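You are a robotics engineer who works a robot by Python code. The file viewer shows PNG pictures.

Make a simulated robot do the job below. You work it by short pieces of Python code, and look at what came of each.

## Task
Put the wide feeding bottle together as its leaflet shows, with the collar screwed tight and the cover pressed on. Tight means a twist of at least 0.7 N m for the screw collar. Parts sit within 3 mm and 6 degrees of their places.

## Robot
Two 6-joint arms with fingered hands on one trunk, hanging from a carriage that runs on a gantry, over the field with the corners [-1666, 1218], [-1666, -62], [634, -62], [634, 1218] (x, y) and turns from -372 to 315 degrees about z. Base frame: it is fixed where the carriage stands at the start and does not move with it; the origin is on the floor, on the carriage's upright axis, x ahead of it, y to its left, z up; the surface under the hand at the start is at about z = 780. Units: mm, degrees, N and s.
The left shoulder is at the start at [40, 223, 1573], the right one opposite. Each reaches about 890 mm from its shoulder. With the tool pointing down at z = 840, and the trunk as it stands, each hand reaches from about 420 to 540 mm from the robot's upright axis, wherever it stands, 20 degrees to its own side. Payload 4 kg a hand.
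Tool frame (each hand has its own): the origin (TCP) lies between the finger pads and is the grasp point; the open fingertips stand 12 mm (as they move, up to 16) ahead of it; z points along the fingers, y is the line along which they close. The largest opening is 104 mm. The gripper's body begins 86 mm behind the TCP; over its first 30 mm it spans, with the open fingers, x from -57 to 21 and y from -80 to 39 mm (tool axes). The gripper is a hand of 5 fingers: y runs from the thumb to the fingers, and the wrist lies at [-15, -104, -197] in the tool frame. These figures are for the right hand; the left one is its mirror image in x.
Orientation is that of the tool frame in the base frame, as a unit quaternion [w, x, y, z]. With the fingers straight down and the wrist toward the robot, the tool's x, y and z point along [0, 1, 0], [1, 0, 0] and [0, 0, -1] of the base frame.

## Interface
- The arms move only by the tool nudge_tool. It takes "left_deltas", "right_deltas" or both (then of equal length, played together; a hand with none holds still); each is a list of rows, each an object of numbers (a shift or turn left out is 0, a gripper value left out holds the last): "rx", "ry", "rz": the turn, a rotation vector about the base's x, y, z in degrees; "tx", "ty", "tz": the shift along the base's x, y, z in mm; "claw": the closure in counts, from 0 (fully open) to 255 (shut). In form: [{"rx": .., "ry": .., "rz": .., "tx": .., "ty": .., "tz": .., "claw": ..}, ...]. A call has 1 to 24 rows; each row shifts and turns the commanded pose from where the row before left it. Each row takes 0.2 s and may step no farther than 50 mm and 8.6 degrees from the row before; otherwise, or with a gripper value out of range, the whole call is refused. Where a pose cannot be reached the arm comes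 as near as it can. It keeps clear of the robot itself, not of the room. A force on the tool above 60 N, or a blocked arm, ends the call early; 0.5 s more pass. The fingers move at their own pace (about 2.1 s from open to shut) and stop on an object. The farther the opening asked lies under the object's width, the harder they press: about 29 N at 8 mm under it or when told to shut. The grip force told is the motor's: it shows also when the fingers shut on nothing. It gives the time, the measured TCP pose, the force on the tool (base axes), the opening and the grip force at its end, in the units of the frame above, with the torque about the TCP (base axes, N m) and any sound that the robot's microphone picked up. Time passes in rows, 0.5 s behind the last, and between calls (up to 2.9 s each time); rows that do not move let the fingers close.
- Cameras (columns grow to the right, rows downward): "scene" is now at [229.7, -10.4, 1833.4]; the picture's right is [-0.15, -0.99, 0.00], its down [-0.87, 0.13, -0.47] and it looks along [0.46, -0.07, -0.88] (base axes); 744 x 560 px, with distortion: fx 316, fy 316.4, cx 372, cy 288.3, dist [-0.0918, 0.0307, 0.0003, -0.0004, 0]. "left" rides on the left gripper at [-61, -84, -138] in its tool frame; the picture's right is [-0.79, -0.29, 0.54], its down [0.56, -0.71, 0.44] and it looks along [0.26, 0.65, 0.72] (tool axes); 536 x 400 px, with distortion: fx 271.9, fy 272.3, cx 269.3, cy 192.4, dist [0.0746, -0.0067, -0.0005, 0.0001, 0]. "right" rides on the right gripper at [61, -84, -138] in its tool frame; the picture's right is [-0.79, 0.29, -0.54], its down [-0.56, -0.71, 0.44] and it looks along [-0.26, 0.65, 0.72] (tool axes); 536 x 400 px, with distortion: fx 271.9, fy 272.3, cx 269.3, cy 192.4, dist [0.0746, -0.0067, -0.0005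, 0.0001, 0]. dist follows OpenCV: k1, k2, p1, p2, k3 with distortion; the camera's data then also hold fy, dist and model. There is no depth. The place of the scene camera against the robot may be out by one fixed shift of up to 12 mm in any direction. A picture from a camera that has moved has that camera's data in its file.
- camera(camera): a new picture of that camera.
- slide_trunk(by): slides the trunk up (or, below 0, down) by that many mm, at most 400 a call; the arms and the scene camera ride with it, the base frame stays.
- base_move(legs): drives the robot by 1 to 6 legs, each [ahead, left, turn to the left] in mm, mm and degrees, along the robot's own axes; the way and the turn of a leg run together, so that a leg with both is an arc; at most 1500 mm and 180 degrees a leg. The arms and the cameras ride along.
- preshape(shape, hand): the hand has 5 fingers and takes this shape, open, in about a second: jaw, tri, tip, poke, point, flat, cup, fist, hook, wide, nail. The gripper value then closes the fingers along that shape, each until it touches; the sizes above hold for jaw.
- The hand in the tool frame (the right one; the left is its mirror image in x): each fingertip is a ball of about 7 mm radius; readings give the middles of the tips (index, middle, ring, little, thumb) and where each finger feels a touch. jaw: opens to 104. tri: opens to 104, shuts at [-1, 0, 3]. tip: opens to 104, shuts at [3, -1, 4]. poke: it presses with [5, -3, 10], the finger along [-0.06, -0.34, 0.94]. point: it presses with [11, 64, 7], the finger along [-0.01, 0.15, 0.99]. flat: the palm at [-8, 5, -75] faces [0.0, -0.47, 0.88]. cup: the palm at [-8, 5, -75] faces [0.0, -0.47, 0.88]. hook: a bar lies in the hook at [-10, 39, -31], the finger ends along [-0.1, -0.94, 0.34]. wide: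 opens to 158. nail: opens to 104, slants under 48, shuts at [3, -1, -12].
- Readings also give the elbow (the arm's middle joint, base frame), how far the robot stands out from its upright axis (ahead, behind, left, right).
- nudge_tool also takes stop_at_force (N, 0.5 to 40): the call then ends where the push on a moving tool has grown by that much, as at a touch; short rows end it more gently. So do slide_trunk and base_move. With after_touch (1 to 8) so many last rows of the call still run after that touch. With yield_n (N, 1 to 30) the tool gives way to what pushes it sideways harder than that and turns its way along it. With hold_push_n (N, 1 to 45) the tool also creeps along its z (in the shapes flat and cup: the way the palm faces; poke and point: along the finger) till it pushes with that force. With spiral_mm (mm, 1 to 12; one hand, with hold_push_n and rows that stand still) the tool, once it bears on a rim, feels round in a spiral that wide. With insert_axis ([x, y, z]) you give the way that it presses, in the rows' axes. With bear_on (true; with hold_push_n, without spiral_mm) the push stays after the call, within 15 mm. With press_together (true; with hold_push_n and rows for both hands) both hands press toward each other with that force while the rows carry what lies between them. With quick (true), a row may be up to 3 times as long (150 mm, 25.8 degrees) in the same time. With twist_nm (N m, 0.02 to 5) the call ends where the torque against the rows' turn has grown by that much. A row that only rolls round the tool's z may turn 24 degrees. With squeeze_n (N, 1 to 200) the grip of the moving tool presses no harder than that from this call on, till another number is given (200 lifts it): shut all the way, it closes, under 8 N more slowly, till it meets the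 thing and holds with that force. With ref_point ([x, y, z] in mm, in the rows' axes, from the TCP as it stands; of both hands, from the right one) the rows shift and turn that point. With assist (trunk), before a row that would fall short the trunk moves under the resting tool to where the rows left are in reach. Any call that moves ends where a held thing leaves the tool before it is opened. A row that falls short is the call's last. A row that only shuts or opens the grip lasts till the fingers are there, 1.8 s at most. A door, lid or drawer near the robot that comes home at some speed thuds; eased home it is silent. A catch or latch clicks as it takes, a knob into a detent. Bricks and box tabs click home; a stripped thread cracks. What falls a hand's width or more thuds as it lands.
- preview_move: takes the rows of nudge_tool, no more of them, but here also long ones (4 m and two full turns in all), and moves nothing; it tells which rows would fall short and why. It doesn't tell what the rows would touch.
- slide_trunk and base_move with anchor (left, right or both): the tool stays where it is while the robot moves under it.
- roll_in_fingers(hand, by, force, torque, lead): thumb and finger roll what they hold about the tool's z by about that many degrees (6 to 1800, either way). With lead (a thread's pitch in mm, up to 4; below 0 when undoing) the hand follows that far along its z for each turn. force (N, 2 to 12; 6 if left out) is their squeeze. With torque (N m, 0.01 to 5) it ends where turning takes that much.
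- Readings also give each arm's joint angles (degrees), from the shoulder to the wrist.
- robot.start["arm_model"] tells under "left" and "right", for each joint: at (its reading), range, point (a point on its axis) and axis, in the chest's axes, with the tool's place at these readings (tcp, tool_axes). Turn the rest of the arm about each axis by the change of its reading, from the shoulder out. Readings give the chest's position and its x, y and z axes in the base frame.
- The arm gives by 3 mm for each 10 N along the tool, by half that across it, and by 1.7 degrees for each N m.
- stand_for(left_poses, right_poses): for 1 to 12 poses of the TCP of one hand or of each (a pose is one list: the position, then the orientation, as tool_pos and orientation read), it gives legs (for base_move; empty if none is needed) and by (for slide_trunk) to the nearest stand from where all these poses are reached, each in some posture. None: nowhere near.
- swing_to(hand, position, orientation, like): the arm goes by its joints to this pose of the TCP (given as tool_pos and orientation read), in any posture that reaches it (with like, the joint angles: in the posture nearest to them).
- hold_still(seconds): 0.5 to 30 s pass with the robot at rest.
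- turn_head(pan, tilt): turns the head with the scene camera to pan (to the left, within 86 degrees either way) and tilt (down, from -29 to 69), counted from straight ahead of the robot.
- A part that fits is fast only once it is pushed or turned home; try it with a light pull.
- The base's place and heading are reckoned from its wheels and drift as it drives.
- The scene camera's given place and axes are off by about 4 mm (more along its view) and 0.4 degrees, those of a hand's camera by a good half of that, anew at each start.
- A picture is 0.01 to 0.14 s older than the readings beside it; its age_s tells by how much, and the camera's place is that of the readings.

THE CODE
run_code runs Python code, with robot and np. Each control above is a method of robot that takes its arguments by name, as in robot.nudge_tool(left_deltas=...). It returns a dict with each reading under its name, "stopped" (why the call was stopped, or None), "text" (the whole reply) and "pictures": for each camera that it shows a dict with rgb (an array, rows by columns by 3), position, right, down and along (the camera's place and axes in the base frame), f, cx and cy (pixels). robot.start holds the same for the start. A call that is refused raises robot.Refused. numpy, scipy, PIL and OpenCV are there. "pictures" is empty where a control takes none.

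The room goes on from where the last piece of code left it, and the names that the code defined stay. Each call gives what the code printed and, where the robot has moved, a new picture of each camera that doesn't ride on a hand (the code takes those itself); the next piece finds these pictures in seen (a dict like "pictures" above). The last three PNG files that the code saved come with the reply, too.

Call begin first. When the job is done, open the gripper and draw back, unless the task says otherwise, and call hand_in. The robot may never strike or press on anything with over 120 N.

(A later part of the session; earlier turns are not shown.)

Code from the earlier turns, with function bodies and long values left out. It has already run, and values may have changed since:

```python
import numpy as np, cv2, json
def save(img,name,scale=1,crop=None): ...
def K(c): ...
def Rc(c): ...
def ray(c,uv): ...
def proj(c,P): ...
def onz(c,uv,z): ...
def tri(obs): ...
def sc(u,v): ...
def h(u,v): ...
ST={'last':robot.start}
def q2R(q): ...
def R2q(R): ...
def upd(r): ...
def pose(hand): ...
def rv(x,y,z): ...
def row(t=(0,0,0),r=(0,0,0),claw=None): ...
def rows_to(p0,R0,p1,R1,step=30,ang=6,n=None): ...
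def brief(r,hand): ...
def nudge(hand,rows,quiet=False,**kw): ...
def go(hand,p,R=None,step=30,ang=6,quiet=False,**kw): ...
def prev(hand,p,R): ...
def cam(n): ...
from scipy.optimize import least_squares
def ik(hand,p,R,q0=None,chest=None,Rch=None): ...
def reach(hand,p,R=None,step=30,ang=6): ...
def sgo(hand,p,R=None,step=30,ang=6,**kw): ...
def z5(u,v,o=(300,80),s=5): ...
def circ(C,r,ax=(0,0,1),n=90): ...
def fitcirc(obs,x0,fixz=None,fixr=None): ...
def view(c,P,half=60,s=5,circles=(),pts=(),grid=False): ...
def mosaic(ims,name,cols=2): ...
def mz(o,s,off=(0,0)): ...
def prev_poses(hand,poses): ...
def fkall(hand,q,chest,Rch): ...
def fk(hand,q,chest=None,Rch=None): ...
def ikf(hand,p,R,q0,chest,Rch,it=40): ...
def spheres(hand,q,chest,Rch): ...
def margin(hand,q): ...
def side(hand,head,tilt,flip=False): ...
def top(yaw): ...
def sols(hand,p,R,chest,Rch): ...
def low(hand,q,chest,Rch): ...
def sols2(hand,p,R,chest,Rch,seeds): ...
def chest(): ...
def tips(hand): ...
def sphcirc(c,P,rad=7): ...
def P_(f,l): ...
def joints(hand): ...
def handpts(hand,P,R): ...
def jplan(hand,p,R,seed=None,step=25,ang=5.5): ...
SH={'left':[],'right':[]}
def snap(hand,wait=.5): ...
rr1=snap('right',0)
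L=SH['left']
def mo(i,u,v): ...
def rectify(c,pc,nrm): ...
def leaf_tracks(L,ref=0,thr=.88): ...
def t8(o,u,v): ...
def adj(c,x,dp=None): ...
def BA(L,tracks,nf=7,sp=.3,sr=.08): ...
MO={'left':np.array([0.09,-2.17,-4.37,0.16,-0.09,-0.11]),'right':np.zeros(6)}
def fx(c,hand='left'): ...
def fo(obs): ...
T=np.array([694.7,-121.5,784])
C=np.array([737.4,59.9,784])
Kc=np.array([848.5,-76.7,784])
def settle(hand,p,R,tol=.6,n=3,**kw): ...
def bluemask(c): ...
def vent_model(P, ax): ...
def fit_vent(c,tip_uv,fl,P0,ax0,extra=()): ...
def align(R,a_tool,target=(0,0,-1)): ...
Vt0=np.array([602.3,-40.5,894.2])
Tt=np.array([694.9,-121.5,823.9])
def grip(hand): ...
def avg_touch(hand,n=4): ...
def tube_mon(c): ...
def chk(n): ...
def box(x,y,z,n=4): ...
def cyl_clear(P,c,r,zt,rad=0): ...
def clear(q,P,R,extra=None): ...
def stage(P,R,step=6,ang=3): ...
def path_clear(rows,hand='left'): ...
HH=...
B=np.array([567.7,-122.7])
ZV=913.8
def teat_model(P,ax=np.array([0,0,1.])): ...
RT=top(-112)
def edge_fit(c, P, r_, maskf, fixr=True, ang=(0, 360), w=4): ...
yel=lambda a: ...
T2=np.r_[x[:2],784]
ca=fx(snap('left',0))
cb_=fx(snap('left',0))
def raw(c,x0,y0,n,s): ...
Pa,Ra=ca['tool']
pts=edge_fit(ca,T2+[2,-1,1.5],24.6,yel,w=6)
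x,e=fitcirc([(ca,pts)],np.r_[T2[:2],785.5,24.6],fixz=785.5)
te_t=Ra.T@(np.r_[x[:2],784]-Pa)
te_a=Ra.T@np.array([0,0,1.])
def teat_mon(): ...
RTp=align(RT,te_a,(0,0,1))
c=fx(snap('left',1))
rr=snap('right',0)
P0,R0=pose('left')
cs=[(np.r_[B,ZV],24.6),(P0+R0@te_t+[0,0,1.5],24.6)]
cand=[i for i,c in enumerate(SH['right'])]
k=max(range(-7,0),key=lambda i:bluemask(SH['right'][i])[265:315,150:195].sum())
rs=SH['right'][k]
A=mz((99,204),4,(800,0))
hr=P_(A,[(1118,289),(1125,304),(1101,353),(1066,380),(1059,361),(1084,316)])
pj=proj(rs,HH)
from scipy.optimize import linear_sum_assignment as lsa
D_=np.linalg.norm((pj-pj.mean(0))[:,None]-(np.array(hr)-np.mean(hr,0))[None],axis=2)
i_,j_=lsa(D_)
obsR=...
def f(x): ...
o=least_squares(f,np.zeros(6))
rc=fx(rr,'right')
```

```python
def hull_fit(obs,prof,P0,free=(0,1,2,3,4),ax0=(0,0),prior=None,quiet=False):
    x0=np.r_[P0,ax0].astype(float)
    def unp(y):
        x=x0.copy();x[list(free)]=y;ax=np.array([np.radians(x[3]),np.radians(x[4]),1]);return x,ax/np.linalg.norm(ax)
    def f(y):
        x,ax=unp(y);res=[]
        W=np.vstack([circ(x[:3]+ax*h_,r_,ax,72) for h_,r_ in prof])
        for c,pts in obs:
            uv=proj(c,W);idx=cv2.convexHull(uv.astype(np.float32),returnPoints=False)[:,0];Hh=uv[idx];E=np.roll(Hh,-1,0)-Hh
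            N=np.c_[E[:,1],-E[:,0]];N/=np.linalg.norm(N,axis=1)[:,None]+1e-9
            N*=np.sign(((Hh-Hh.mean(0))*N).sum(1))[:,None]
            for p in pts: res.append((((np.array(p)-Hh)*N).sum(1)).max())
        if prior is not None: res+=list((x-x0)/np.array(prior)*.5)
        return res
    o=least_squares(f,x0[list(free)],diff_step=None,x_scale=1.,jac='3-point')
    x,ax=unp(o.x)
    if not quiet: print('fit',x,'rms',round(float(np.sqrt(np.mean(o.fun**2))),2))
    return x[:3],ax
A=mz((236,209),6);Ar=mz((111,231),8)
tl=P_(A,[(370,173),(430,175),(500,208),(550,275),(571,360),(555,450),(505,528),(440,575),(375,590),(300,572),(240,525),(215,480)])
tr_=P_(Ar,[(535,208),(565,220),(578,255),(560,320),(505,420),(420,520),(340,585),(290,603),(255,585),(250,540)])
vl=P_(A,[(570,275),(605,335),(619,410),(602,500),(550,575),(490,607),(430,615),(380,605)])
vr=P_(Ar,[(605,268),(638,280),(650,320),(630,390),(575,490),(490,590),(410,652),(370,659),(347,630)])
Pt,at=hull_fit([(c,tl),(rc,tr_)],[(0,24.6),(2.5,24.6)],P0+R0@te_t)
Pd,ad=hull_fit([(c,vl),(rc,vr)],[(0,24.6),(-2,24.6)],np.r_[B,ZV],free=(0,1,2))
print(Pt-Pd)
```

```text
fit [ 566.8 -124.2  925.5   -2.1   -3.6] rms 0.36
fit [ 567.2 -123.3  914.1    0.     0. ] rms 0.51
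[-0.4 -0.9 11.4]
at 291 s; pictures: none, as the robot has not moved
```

```python
te_t=R0.T@(Pt-P0);te_a=R0.T@at
R1=align(R0,te_a,(0,0,1));P1=Pd+[0,0,4.5]-R1@te_t
r=go('left',P1,R1,step=3,ang=1.5)
c=fx(snap('left',1));rc=fx(snap('right',0),'right');P0,R0=pose('left')
cs=[(Pd,24.6),(P0+R0@te_t,24.6),(P0+R0@te_t+[0,0,2.5],24.6)]
mosaic([view(c,np.r_[B,920],64,6,cs),view(rc,np.r_[B,925],48,8,cs)],'m.png');print(P0+R0@te_t-Pd)
```

```text
left t 292.1 pos [ 567.  -118.2  955.9] y [-0.381, -0.922, 0.072] z [-0.041, -0.061, -0.997] F [0.5, -0.5, -0.3] T [0.0, -0.02, 0.0] open 0.1 gf 7.8 J [24.6, -8.5, 0.0, 95.2, 25.7, -94.7, -47.2] STOP: None
[-0.2  1.3  4.1]
at 293 s; pictures: scene, m.png
```

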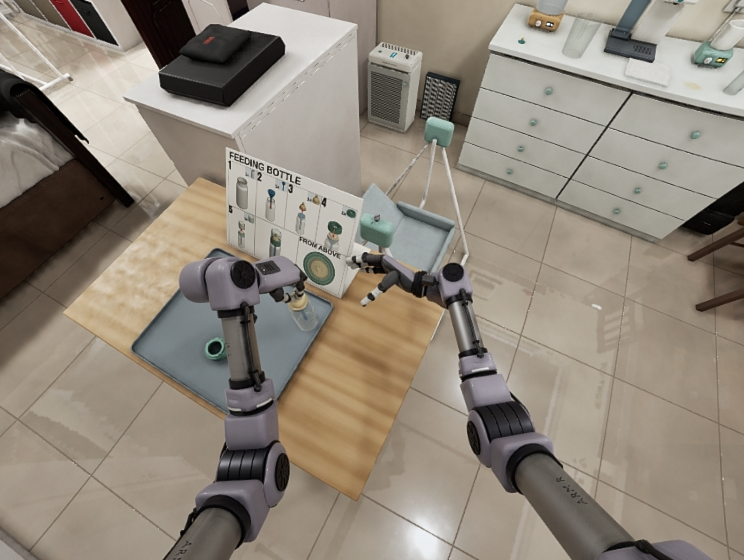

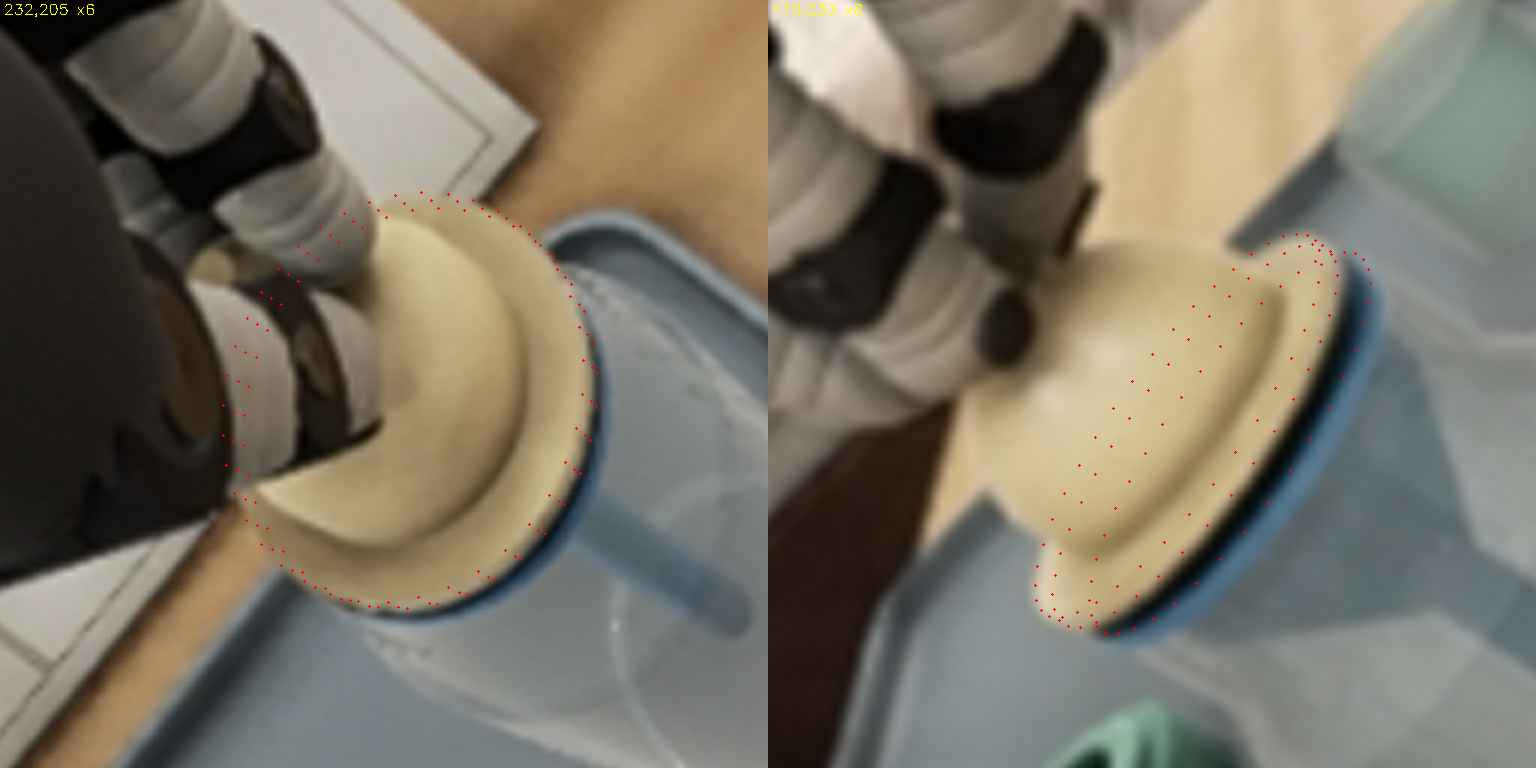

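```python
A=mz((232,205),6);Ar=mz((115,233),8,(768,0))
tl=P_(A,[(400,195),(450,196),(520,228),(572,295),(596,380),(582,470),(535,545),(470,597),(400,613),(330,600),(270,558),(240,505)])
tr_=P_(Ar,[(1300,235),(1330,245),(1341,280),(1325,345),(1275,440),(1195,540),(1120,612),(1075,633),(1040,618),(1032,580)])
vl=P_(A,[(600,345),(609,400),(598,480),(550,558),(480,608),(420,620)])
vr=P_(Ar,[(1372,266),(1386,305),(1366,375),(1311,475),(1226,575),(1150,636),(1110,643)])
Pt,at=hull_fit([(c,tl),(rc,tr_)],[(0,24.6),(2.5,24.6)],P0+R0@te_t)
Pd2,ad=hull_fit([(c,vl),(rc,vr)],[(0,24.6),(-2,24.6)],Pd,free=(0,1,2))
print(Pt-Pd2)
d=(Pd2-Pt);d[2]=0
r=nudge('left',[row(d),row(),row()],True)
r=nudge('left',[row((0,0,-.7))]*9,stop_at_force=1.5)
r=upd(robot.hold_still(seconds=1));print(r['left_mean force'],r['left_tool_pos'])
c=fx(snap('left',0));rc=fx(snap('right',0),'right')
mosaic([view(c,np.r_[B,920],64,6),view(rc,np.r_[B,925],48,8)],'m.png')
```

```text
fit [ 567.2 -121.5  917.6    0.3   -0.3] rms 0.4
fit [ 567.7 -122.5  913.3    0.     0. ] rms 0.37
[-0.5  1.   4.2]
left t 295.9 pos [ 567.5 -119.5  952.5] y [-0.381, -0.922, 0.072] z [-0.041, -0.061, -0.997] F [0.9, 0.7, 1.0] T [0.01, -0.02, 0.0] open 0.1 gf 7.1 J [24.7, -8.3, 0.0, 94.4, 25.9, -94.1, -47.5] STOP: stopped in row 8 (left hand): the force on the tool changed by as much as was asked; the commanded pose now lies on the row's line, as far along as the tool got
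[0.09, 0.14, -0.03] [567.6, -119.5, 952.5]
at 297 s; pictures: scene, m.png
```

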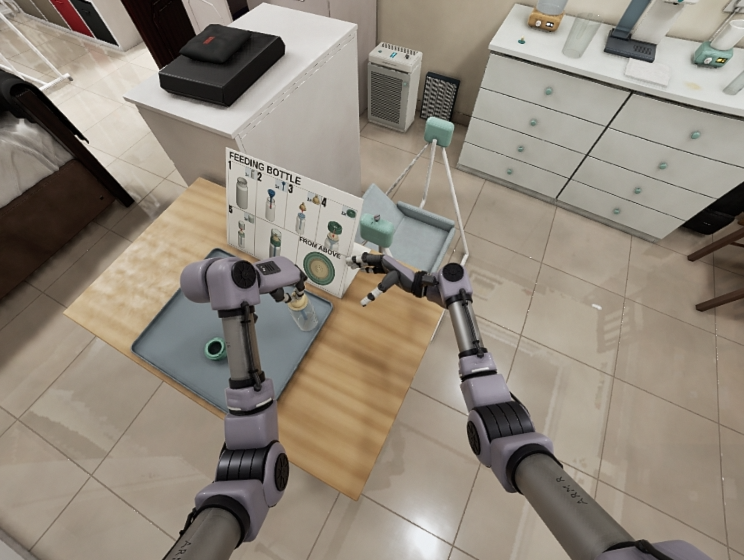

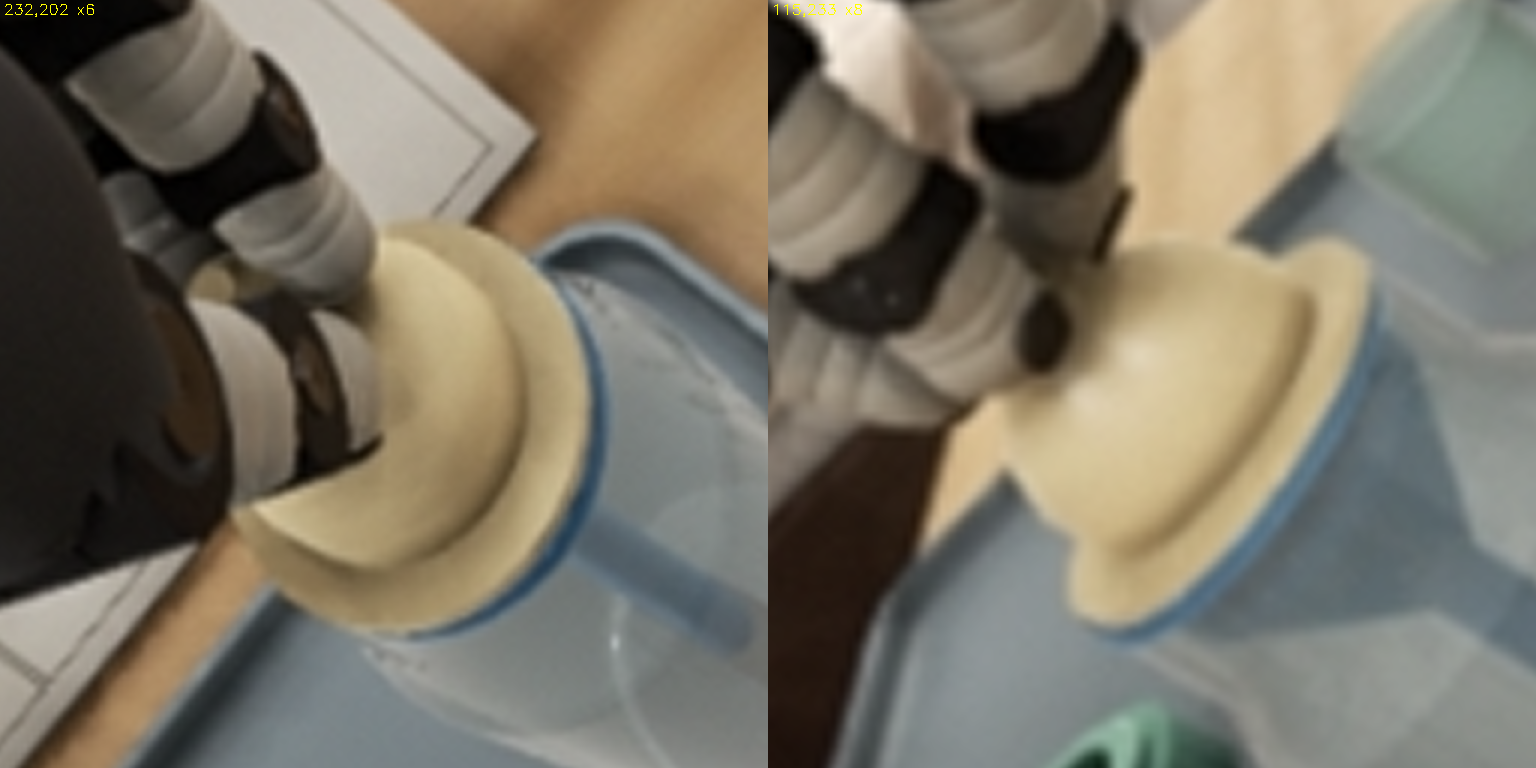

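```python
r=nudge('left',[row(claw=215),row(claw=185),row(claw=170),row()],True)
r=nudge('left',[row((0,0,5))]*4+[row((5,3,10))]*3)
c=fx(snap('left',1));rc=fx(snap('right',0),'right')
cs=[(np.r_[B,ZV],24.6),(np.r_[B,ZV+2.5],24.6),(np.r_[B,ZV+40],3)]
mosaic([view(c,np.r_[B,920],64,6,cs),view(rc,np.r_[B,925],48,8,cs)],'m.png')
```

```text
left t 301.7 pos [ 582.2 -111.5 1001.5] y [-0.381, -0.922, 0.072] z [-0.041, -0.061, -0.997] F [-0.1, -0.8, 0.2] T [-0.03, 0.04, -0.03] open 30.9 gf 0.0 J [27.9, -5.8, 0.0, 99.3, 28.8, -100.9, -43.1] STOP: None
at 303 s; pictures: scene, m.png
```

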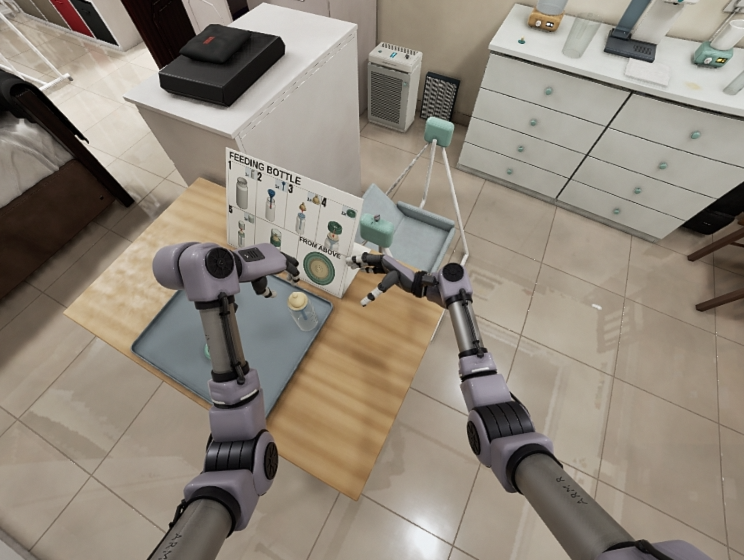

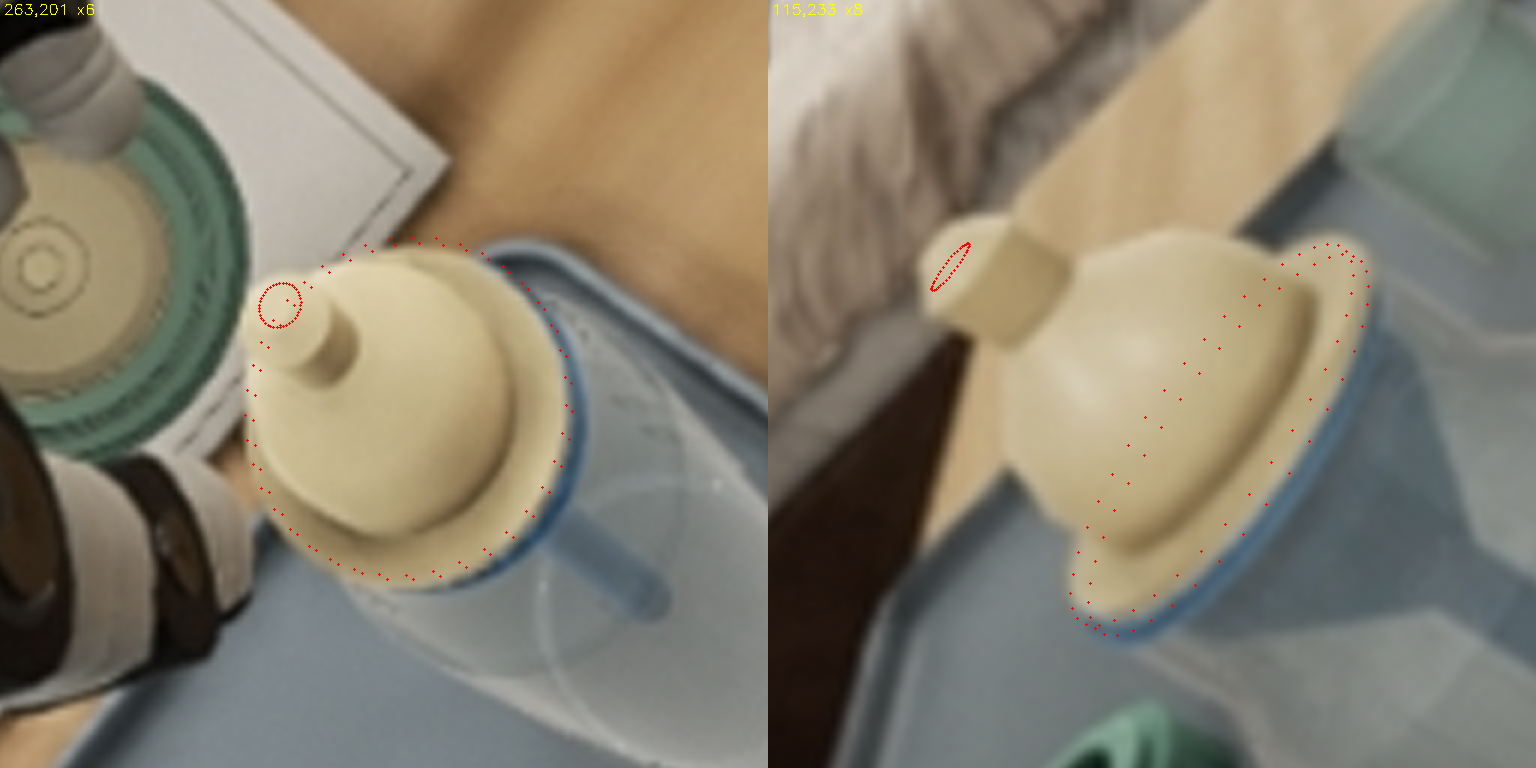

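```python
c_,Rc0=chest();q=joints('left')
for yaw in range(-100,-190,-10):
    q,e=ikf('left',np.r_[B,912],top(yaw),q,c_,Rc0);print(yaw,q.round(),round(e),round(margin('left',q)))
RC=top(-115)
sgo('left',np.r_[C[:2],1000]+[-30,-40,0],top(-112))
r=nudge('left',[row(claw=55),row()],True)
sgo('left',np.r_[C[:2],860],RC,step=20)
k1=fx(snap('left',1));rc=fx(snap('right',0),'right');grip('left')
cprof=[(0,29.4),(25,29.4),(28,23.6),(31.5,23.6),(31.5,18.4)]
def collar_model(P,ax=np.array([0,0,1.])): return [(P+ax*h_,r_,ax) for h_,r_ in cprof]
mosaic([view(k1,C+[0,0,15],64,6,collar_model(C)),view(fx(rs,'right'),C+[0,0,15],32,12,collar_model(C))],'m.png')
```

```text
-100 [ 22. -13.   0.  91.  13. -85. -41.] 0 1
-110 [ 24. -10.   0.  88.  19. -89. -49.] 0 7
-120 [ 27.  -9.   0.  85.  24. -93. -57.] 0 12
-130 [ 30.  -8.   0.  80.  29. -97. -65.] 0 17
-140 [  33.   -7.    0.   75.   31. -101.  -73.] 0 14
-150 [  37.   -7.    0.   69.   33. -104.  -82.] 0 11
-160 [  41.   -7.    0.   63.   33. -108.  -91.] 0 7
-170 [  45.   -7.    0.   55.   31. -110. -101.] 0 5
-180 [  49.   -8.    0.   46.   29. -111. -111.] 0 4
left t 304.5 pos [708.3  20.8 999.5] y [-0.375, -0.927, 0.002] z [-0.0, -0.002, -1.0] F [-0.2, 0.4, 0.5] T [-0.02, -0.02, 0.04] open 30.9 gf 0.1 J [22.6, 25.5, 0.0, 102.9, 56.7, -97.4, -40.0] STOP: None
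left t 307.8 pos [736.5  61.3 860.1] y [-0.422, -0.907, 0.005] z [-0.005, -0.003, -1.0] F [-0.1, 0.8, 0.0] T [-0.04, -0.01, 0.02] open 84.6 gf 0.0 J [16.8, 26.1, 0.0, 83.6, 58.3, -83.0, -61.4] STOP: None
  open 84.6 gf 0.1 touch None tips [[-9.7, 47.1, 5.5], [10.0, 49.0, 3.7], [25.7, -6.3, -55.1], [42.0, -9.7, -61.9], [-0.5, -48.6, 2.6]]
at 309 s; pictures: scene, m.png
```

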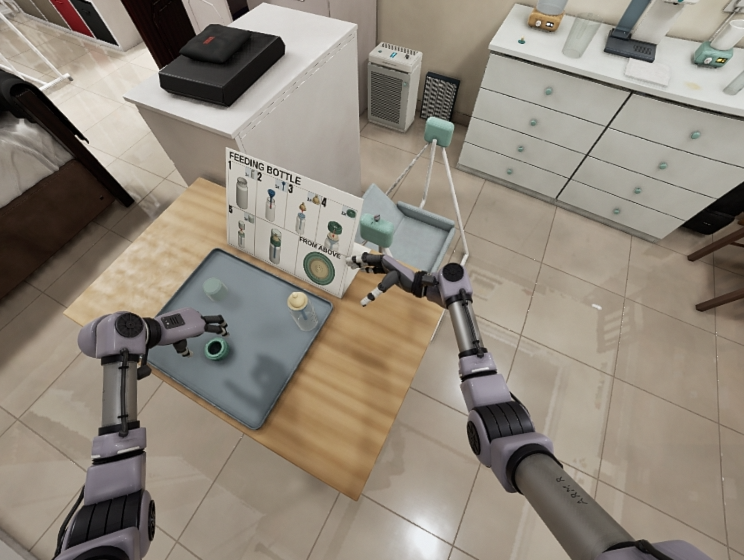

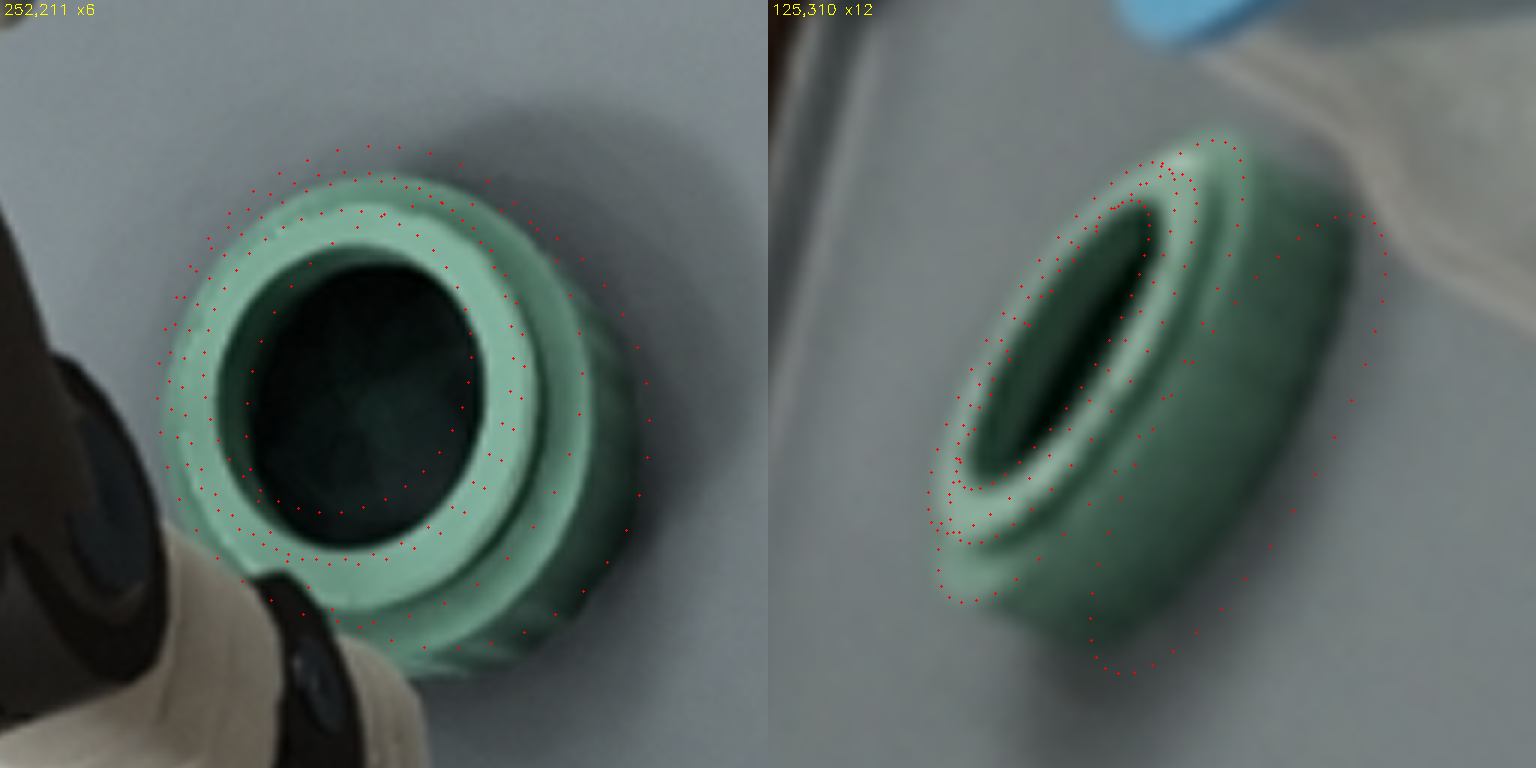

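```python
def hole_pts(c,P,r_=18.4,w=5):
    g=c['rgb'].astype(np.float32)[...,1];pts=[]
    for a in np.radians(np.arange(0,360,10)):
        u=np.array([np.cos(a),np.sin(a),0]);rs=np.arange(r_-w,r_+w+.01,.2)
        uv=proj(c,P+np.outer(rs,u)).astype(np.float32)
        if uv.min()<1 or uv[:,0].max()>534 or uv[:,1].max()>398: continue
        v=cv2.remap(g,uv[None,:,0],uv[None,:,1],cv2.INTER_LINEAR)[0];dv=np.gradient(cv2.GaussianBlur(v[None],(0,0),1.5)[0]);k=dv.argmax()
        if dv[k]>4 and 2<k<len(v)-3: pts.append(uv[k].astype(float))
    return pts
Pc=np.array([738,62,811.5])
for it in range(2):
    ob=[(c,hole_pts(c,Pc)) for c in (k1,fx(L[2]),fx(L[6]),fx(L[7]))]
    x,e=fitcirc(ob,np.r_[Pc,18.4]);print([len(o[1]) for o in ob],x,e);Pc=x[:3]
C=np.r_[Pc[:2],784];HC=Pc[2]-784
cprof=[(0,29),(HC-7,29),(HC-5,23.6),(HC,23.6),(HC,18.4)]
mosaic([view(k1,C+[0,0,15],64,6,collar_model(C)),view(fx(rs_:=SH['right'][-6],'right'),C+[0,0,15],32,12,collar_model(C))],'m.png')
```

```text
[36, 29, 36, 16] [740.1  60.4 808.2  18.9] 0.65
[36, 31, 36, 16] [740.1  60.3 808.1  18.8] 0.65
at 309 s; pictures: m.png
```

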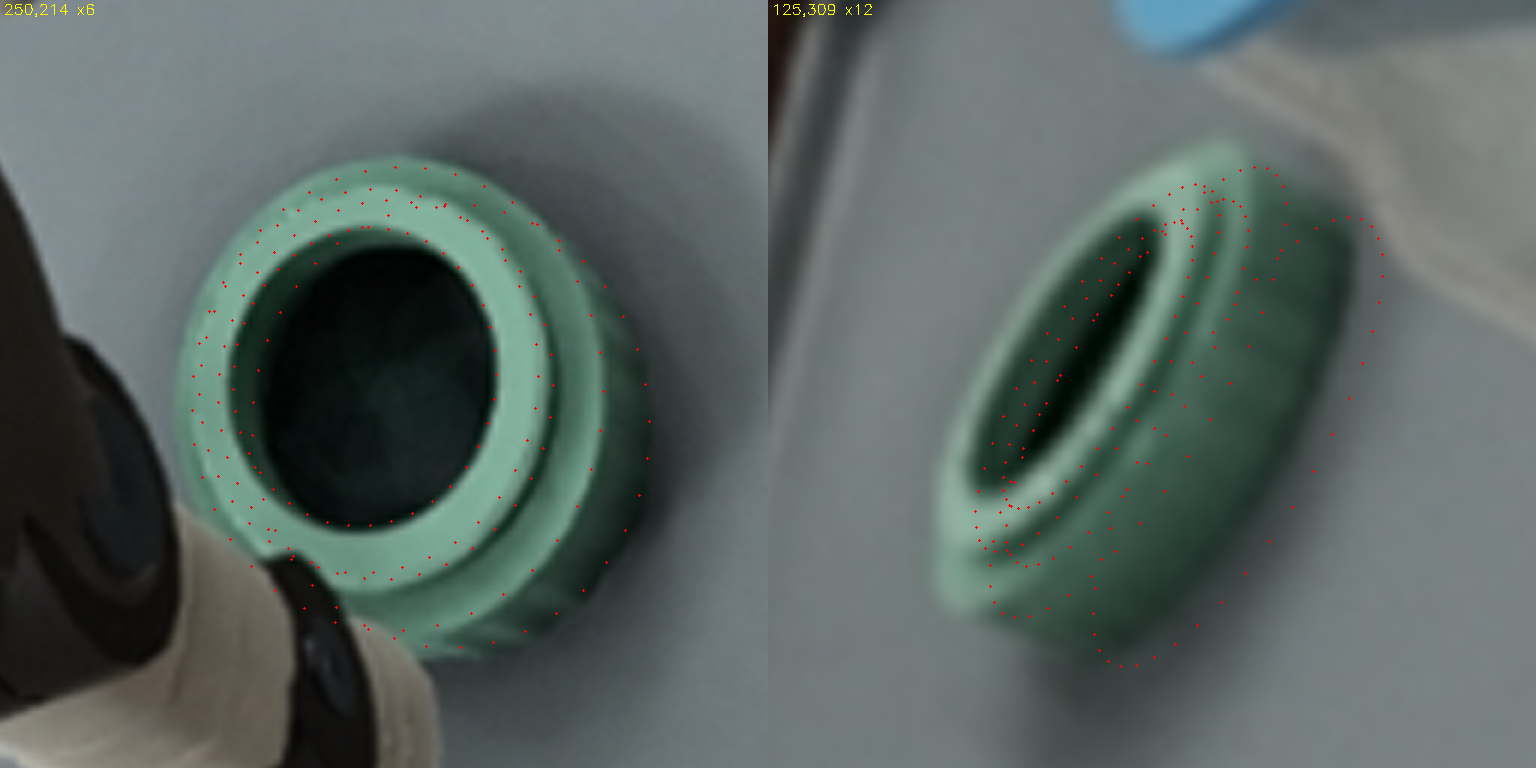

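```python
HC=25.3;C=np.array([739.8,60.7,784]);cprof=[(0,29.3),(19,29.3),(21,23.7),(HC,23.7),(HC,18.7)]
obsR[-1]=(rs,C+[0,0,HC],obsR[-1][2])
o=least_squares(f,np.zeros(6)) if False else least_squares(lambda x:np.r_[np.concatenate([(proj(adj(c,x),P)[0]-uv)/.6 for c,P,uv in obsR]),x/np.array([3,3,4,.35,.35,.35])],np.zeros(6));print(o.x,np.round(o.fun*.6,1));MO['right']=o.x
GC=C+[0,0,15.5]-RC@np.array([.5,.3,0])
sgo('left',GC+[0,0,25],RC,step=12,quiet=True);upd(robot.hold_still(seconds=.8))
r=go('left',GC,RC,step=5,stop_at_force=3)
upd(robot.hold_still(seconds=.6));P0,R0=pose('left');print(R0.T@(C-P0))
r=nudge('left',[row(claw=255),row(),row(),row()],squeeze_n=6);avg_touch('left',2)
r=nudge('left',[row(claw=255),row(),row()],squeeze_n=14);avg_touch('left',2)
k2=fx(snap('left',0));rc=fx(snap('right',0),'right')
mosaic([view(k2,C+[0,0,15],77,5,collar_model(C))[0][:768,:768],view(rc,C+[0,0,15],32,12,collar_model(C))],'m.png')
```

```text
[ 2.6  2.2 -5.5  0.1 -0.2  0.5] [ 0.2  0.2  0.3 -0.2 -0.2  0.2  0.2  0.2 -0.1  0.  -0.2 -0.1 -0.2  0.1  0.9 -0.  -0.9 -0.5  0.5  0.4 -0.8  0.1 -0.3  0.9]
left t 312.4 pos [739.7  62.  797.7] y [-0.424, -0.906, -0.002] z [0.002, 0.002, -1.0] F [-0.3, -0.5, 0.7] T [0.04, 0.01, -0.04] open 84.6 gf 0.1 J [18.9, 22.8, 0.0, 70.7, 56.1, -77.5, -71.2] STOP: None
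[ 0.6  1.4 14. ]
left t 315.5 pos [739.8  62.1 798. ] y [-0.424, -0.906, -0.003] z [0.004, 0.001, -1.0] F [-0.1, 0.6, 0.0] T [-0.02, 0.04, -0.02] open 59.6 gf 0.1 J [18.9, 22.8, 0.0, 70.8, 56.0, -77.5, -71.1] STOP: None
 gf 5.5 open 55.9 touch [[-7.4, 16.8, 4.3], [nan, nan, nan], [nan, nan, nan], [nan, nan, nan], [-0.6, -41.6, 1.0]] tips [[-7.8, 22.4, 3.8], [9.8, 26.2, 3.0], [-0.2, -46.8, 2.8]]
left t 317.6 pos [739.9  62.1 798. ] y [-0.424, -0.906, -0.003] z [0.004, 0.001, -1.0] F [1.0, -1.0, 0.3] T [-0.02, -0.02, -0.03] open 51.1 gf 14.0 J [18.9, 22.8, 0.0, 70.8, 56.1, -77.5, -71.1] STOP: None
 gf 14.4 open 51.1 touch [[-7.0, 18.4, 4.3], [8.2, 18.0, 2.6], [nan, nan, nan], [nan, nan, nan], [-0.1, -40.2, 2.0]] tips [[-7.2, 22.1, 3.8], [10.2, 22.3, 3.1], [0.9, -45.1, 2.6]]
at 319 s; pictures: scene, m.png
```

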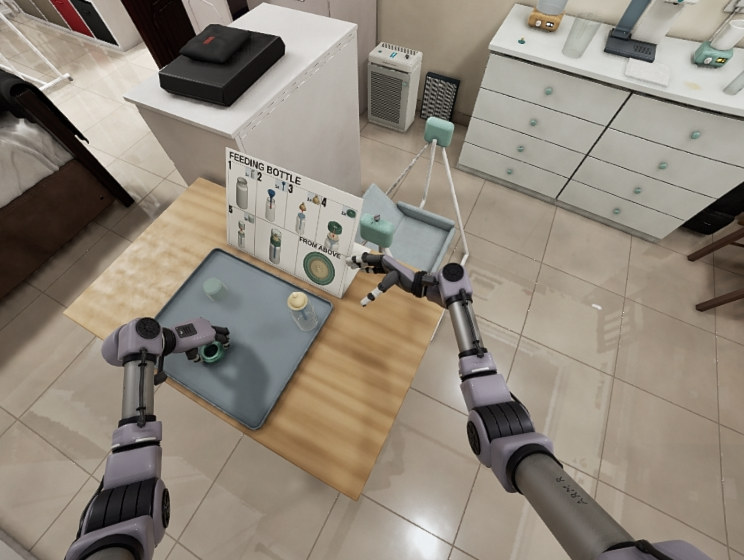

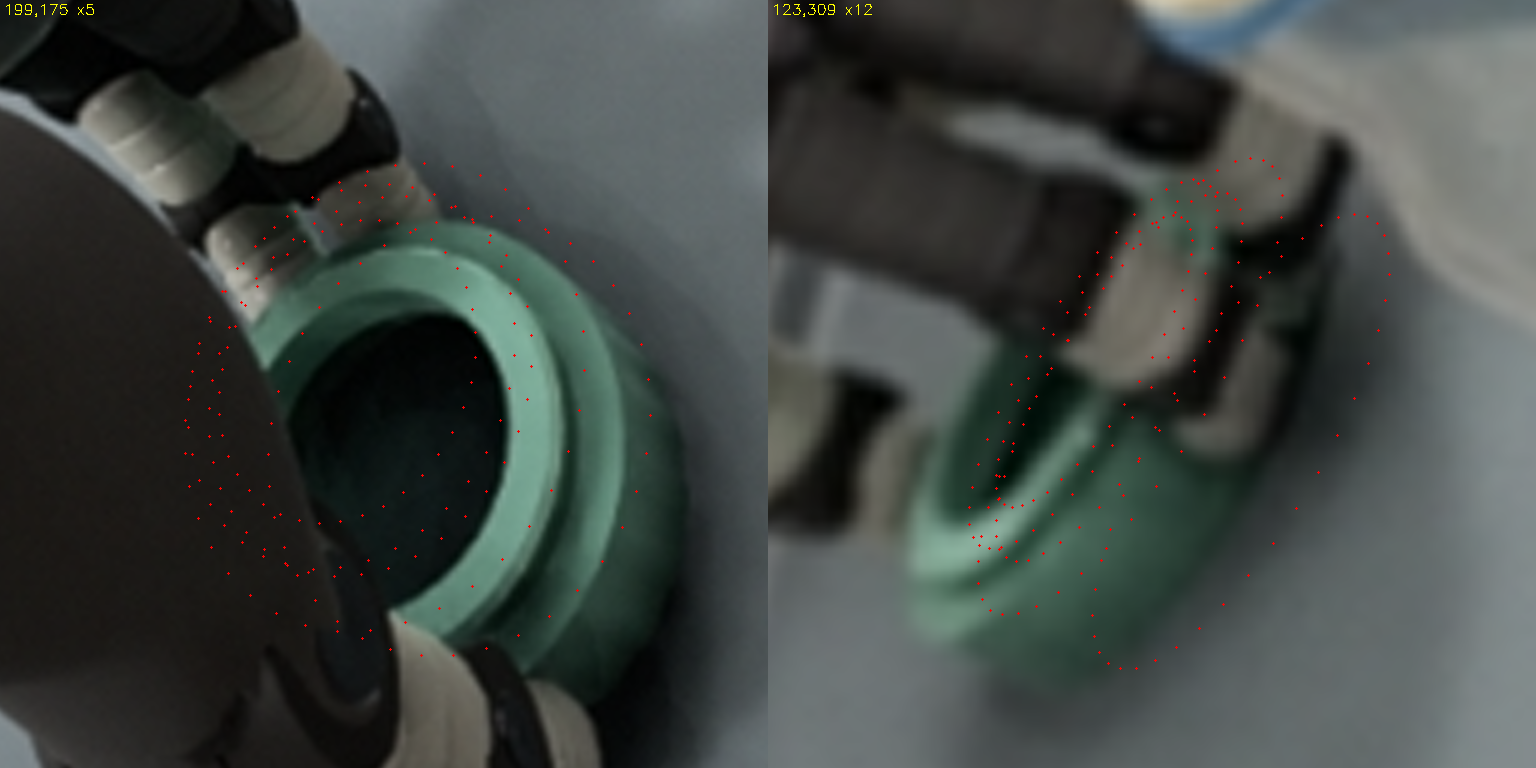

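```python
P0,R0=k2['tool']
Pc=P0+R0@np.array([.5,-11,0]);Pc[2]=784+HC
x,e=fitcirc([(k2,hole_pts(k2,Pc,18.7))],np.r_[Pc,18.7],fixz=Pc[2]);print(x,e)
x,e=fitcirc([(k2,hole_pts(k2,x[:3],18.7,3))],np.r_[Pc,18.7],fixz=Pc[2]);print(x,e)
co_t=R0.T@(np.r_[x[:2],784]-P0);co_a=R0.T@np.array([0,0,1.]);print(co_t)
r=nudge('left',[row((0,0,2))]*4+[row()]);avg_touch('left',2)
k3=fx(snap('left',0));P0,R0=pose('left')
mosaic([raw(k2,200,190,150,5),raw(k3,200,190,150,5)],'m.png')
mosaic([view(k3,P0+R0@co_t+[0,0,15],77,5,collar_model(P0+R0@co_t))],'m2.png',1)
```

```text
[744.3  71.6 809.3  17.7] 1.98
[744.7  70.5 809.3  18.7] 0.21
[ 0.7 -9.6 14. ]
left t 319.8 pos [739.9  62.9 806.7] y [-0.424, -0.906, -0.005] z [0.005, 0.003, -1.0] F [0.1, -0.7, 0.4] T [-0.01, 0.0, -0.02] open 51.1 gf 14.4 J [18.5, 23.2, 0.0, 72.8, 56.1, -78.4, -69.7] STOP: None
 gf 13.8 open 50.1 touch [[-7.0, 18.0, 4.0], [8.2, 18.1, 3.0], [nan, nan, nan], [nan, nan, nan], [-0.2, -39.6, 1.8]] tips [[-7.2, 22.1, 3.8], [10.2, 22.3, 3.1], [-0.1, -44.8, 3.0]]
at 321 s; pictures: scene, m.png, m2.png
```

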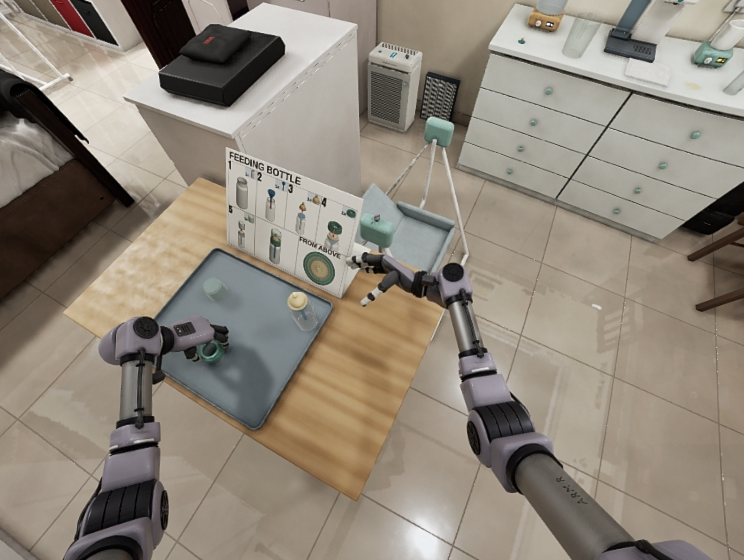

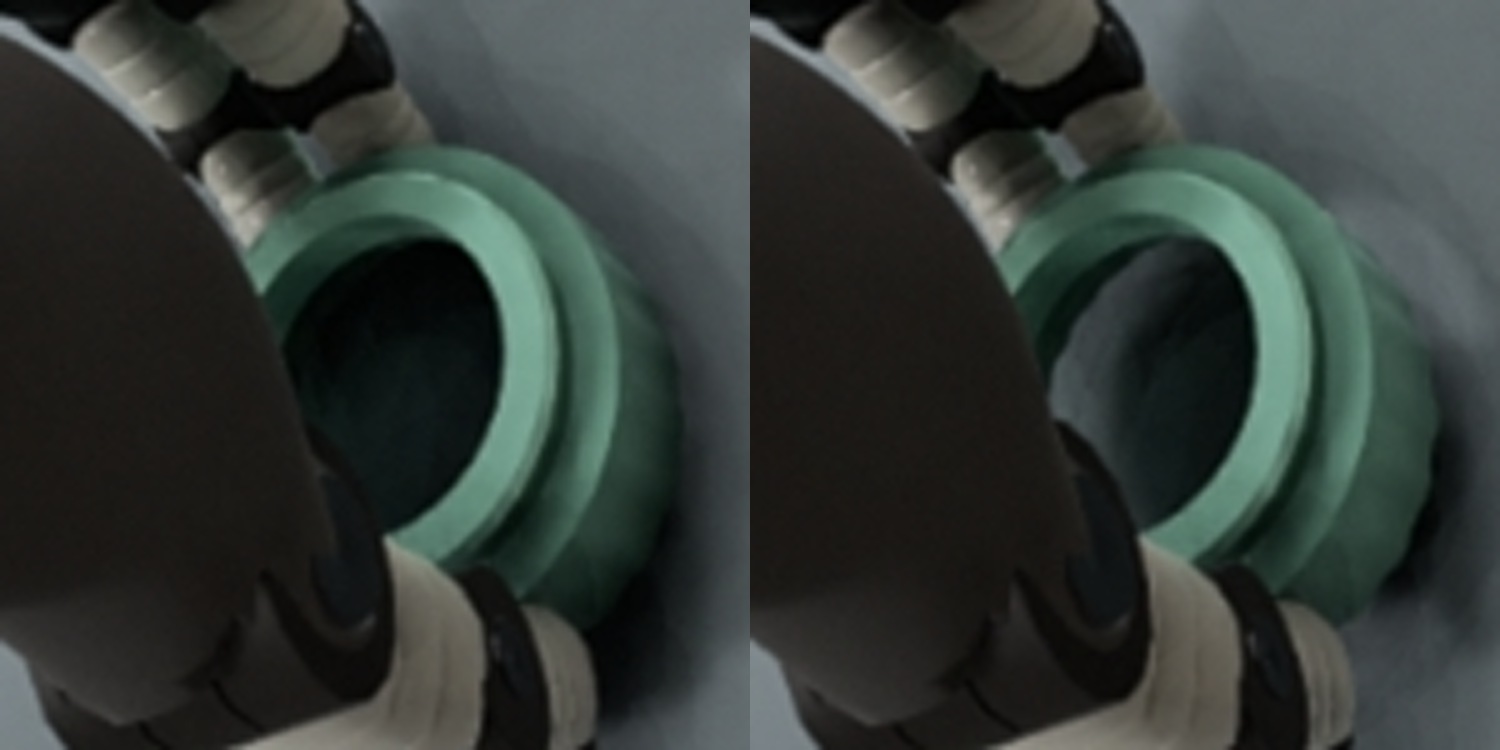

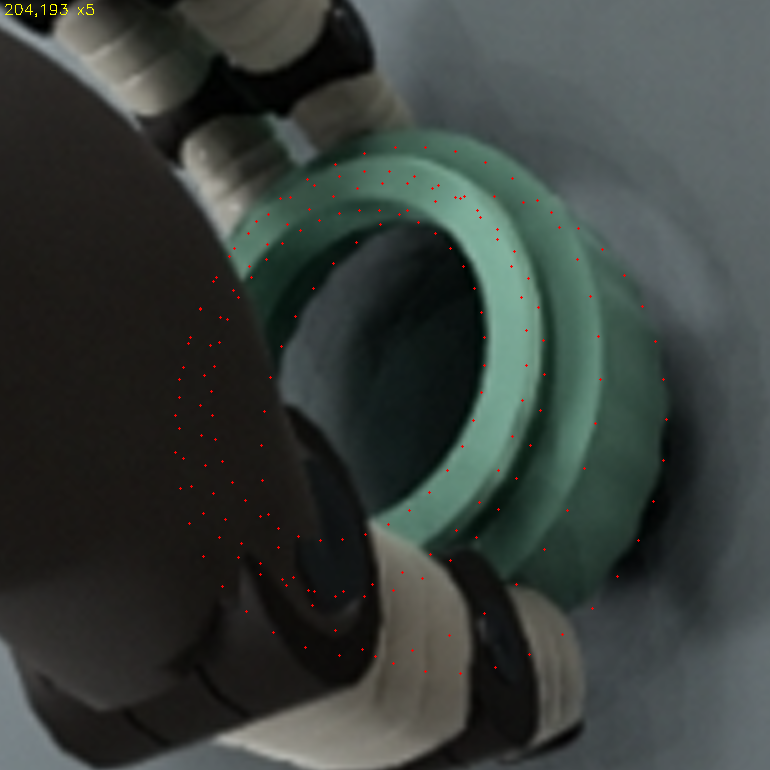

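```python
RC=align(top(-120),co_a,(0,0,1))
r=go('left',np.r_[P0[:2],982],RC,step=8,quiet=True);grip('left')
PA=np.r_[B,966]-RC@co_t
print(reach('left',PA,RC))
r=go('left',PA,RC,step=8);grip('left')
k4=fx(snap('left',1));rc=fx(snap('right',0),'right');P0,R0=pose('left')
cs=collar_model(P0+R0@co_t)+[(np.r_[B,ZV+2.5],24.6)]
mosaic([view(k4,np.r_[B,960],80,5,cs),view(rc,np.r_[B,955],67,6,cs)[0][:800,:800]],'m.png')
```

```text
open 50.1 gf 14.1 touch [[-7.1, 18.1, 3.9], [8.5, 18.2, 3.2], None, None, [0.2, -40.3, 2.4]] tips [[-7.2, 22.1, 3.8], [10.2, 22.3, 3.1], [27.4, -4.7, -65.6], [43.0, -6.8, -70.7], [0.2, -45.0, 2.9]]
(True, 'every row is in reach')
left t 333.1 pos [ 561.3 -133.7  980.6] y [-0.506, -0.863, 0.0] z [0.0, -0.0, -1.0] F [-0.5, -0.4, -0.7] T [0.02, 0.0, 0.0] open 50.9 gf 14.5 J [31.0, -11.0, 0.0, 90.4, 22.9, -101.6, -52.4] STOP: None
  open 50.9 gf 14.5 touch [[-6.5, 17.1, 4.1], [8.7, 18.2, 3.7], None, None, [-0.9, -40.1, 2.7]] tips [[-7.2, 22.1, 3.8], [9.7, 22.2, 3.6], [27.4, -4.7, -65.6], [43.0, -6.8, -70.7], [-0.2, -45.1, 3.3]]
at 334 s; pictures: scene, m.png
```

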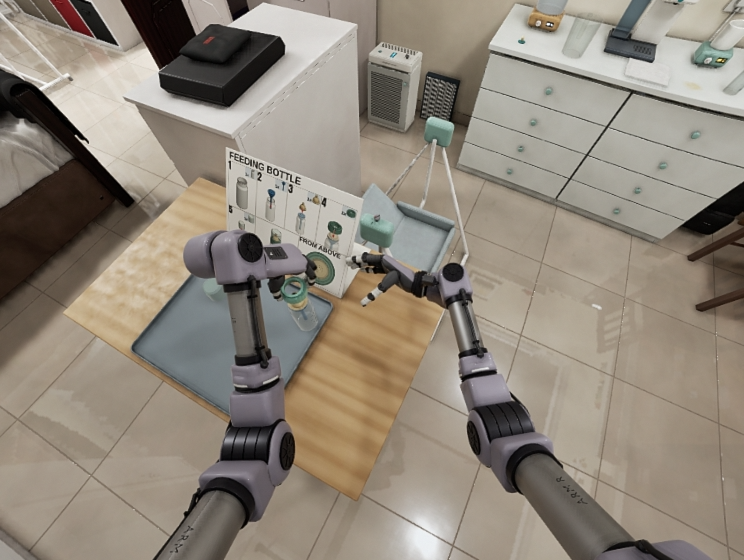

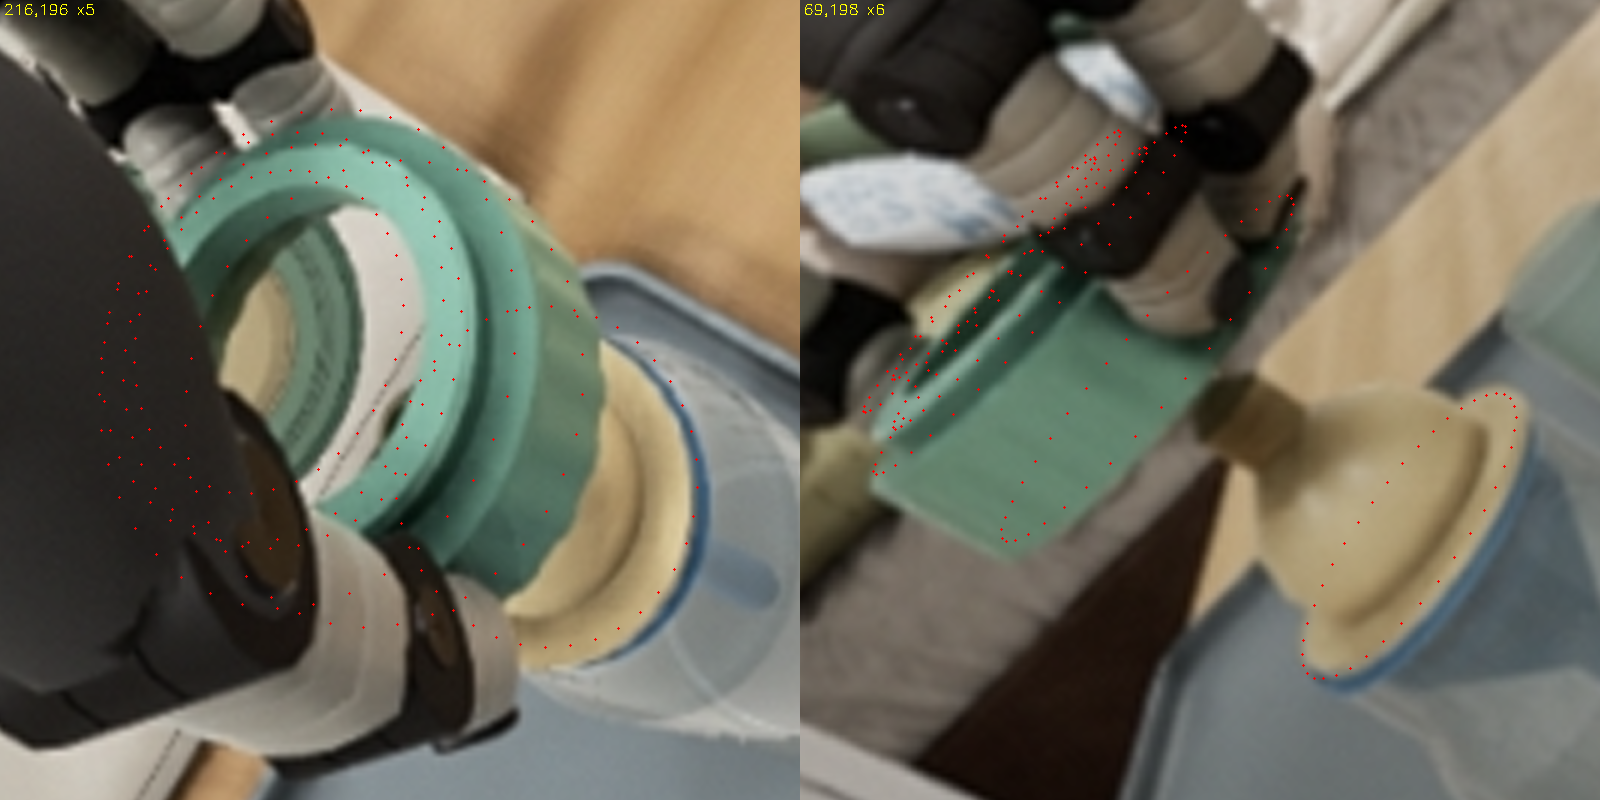

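```python
r=nudge('left',[row((0,0,-4))]*10,stop_at_force=2)
k5=fx(snap('left',1));rc=fx(snap('right',0),'right');P0,R0=pose('left')
mosaic([view(k5,np.r_[B,930],80,5),view(rc,np.r_[B,930],50,8)],'m.png')
```

```text
left t 336.6 pos [ 562.1 -133.3  939.8] y [-0.506, -0.863, 0.0] z [0.0, -0.0, -1.0] F [-1.3, 0.3, 0.0] T [0.0, -0.01, 0.01] open 51.5 gf 14.4 J [28.9, -10.4, 0.0, 86.2, 23.1, -96.0, -55.2] STOP: None
at 338 s; pictures: scene, m.png
```

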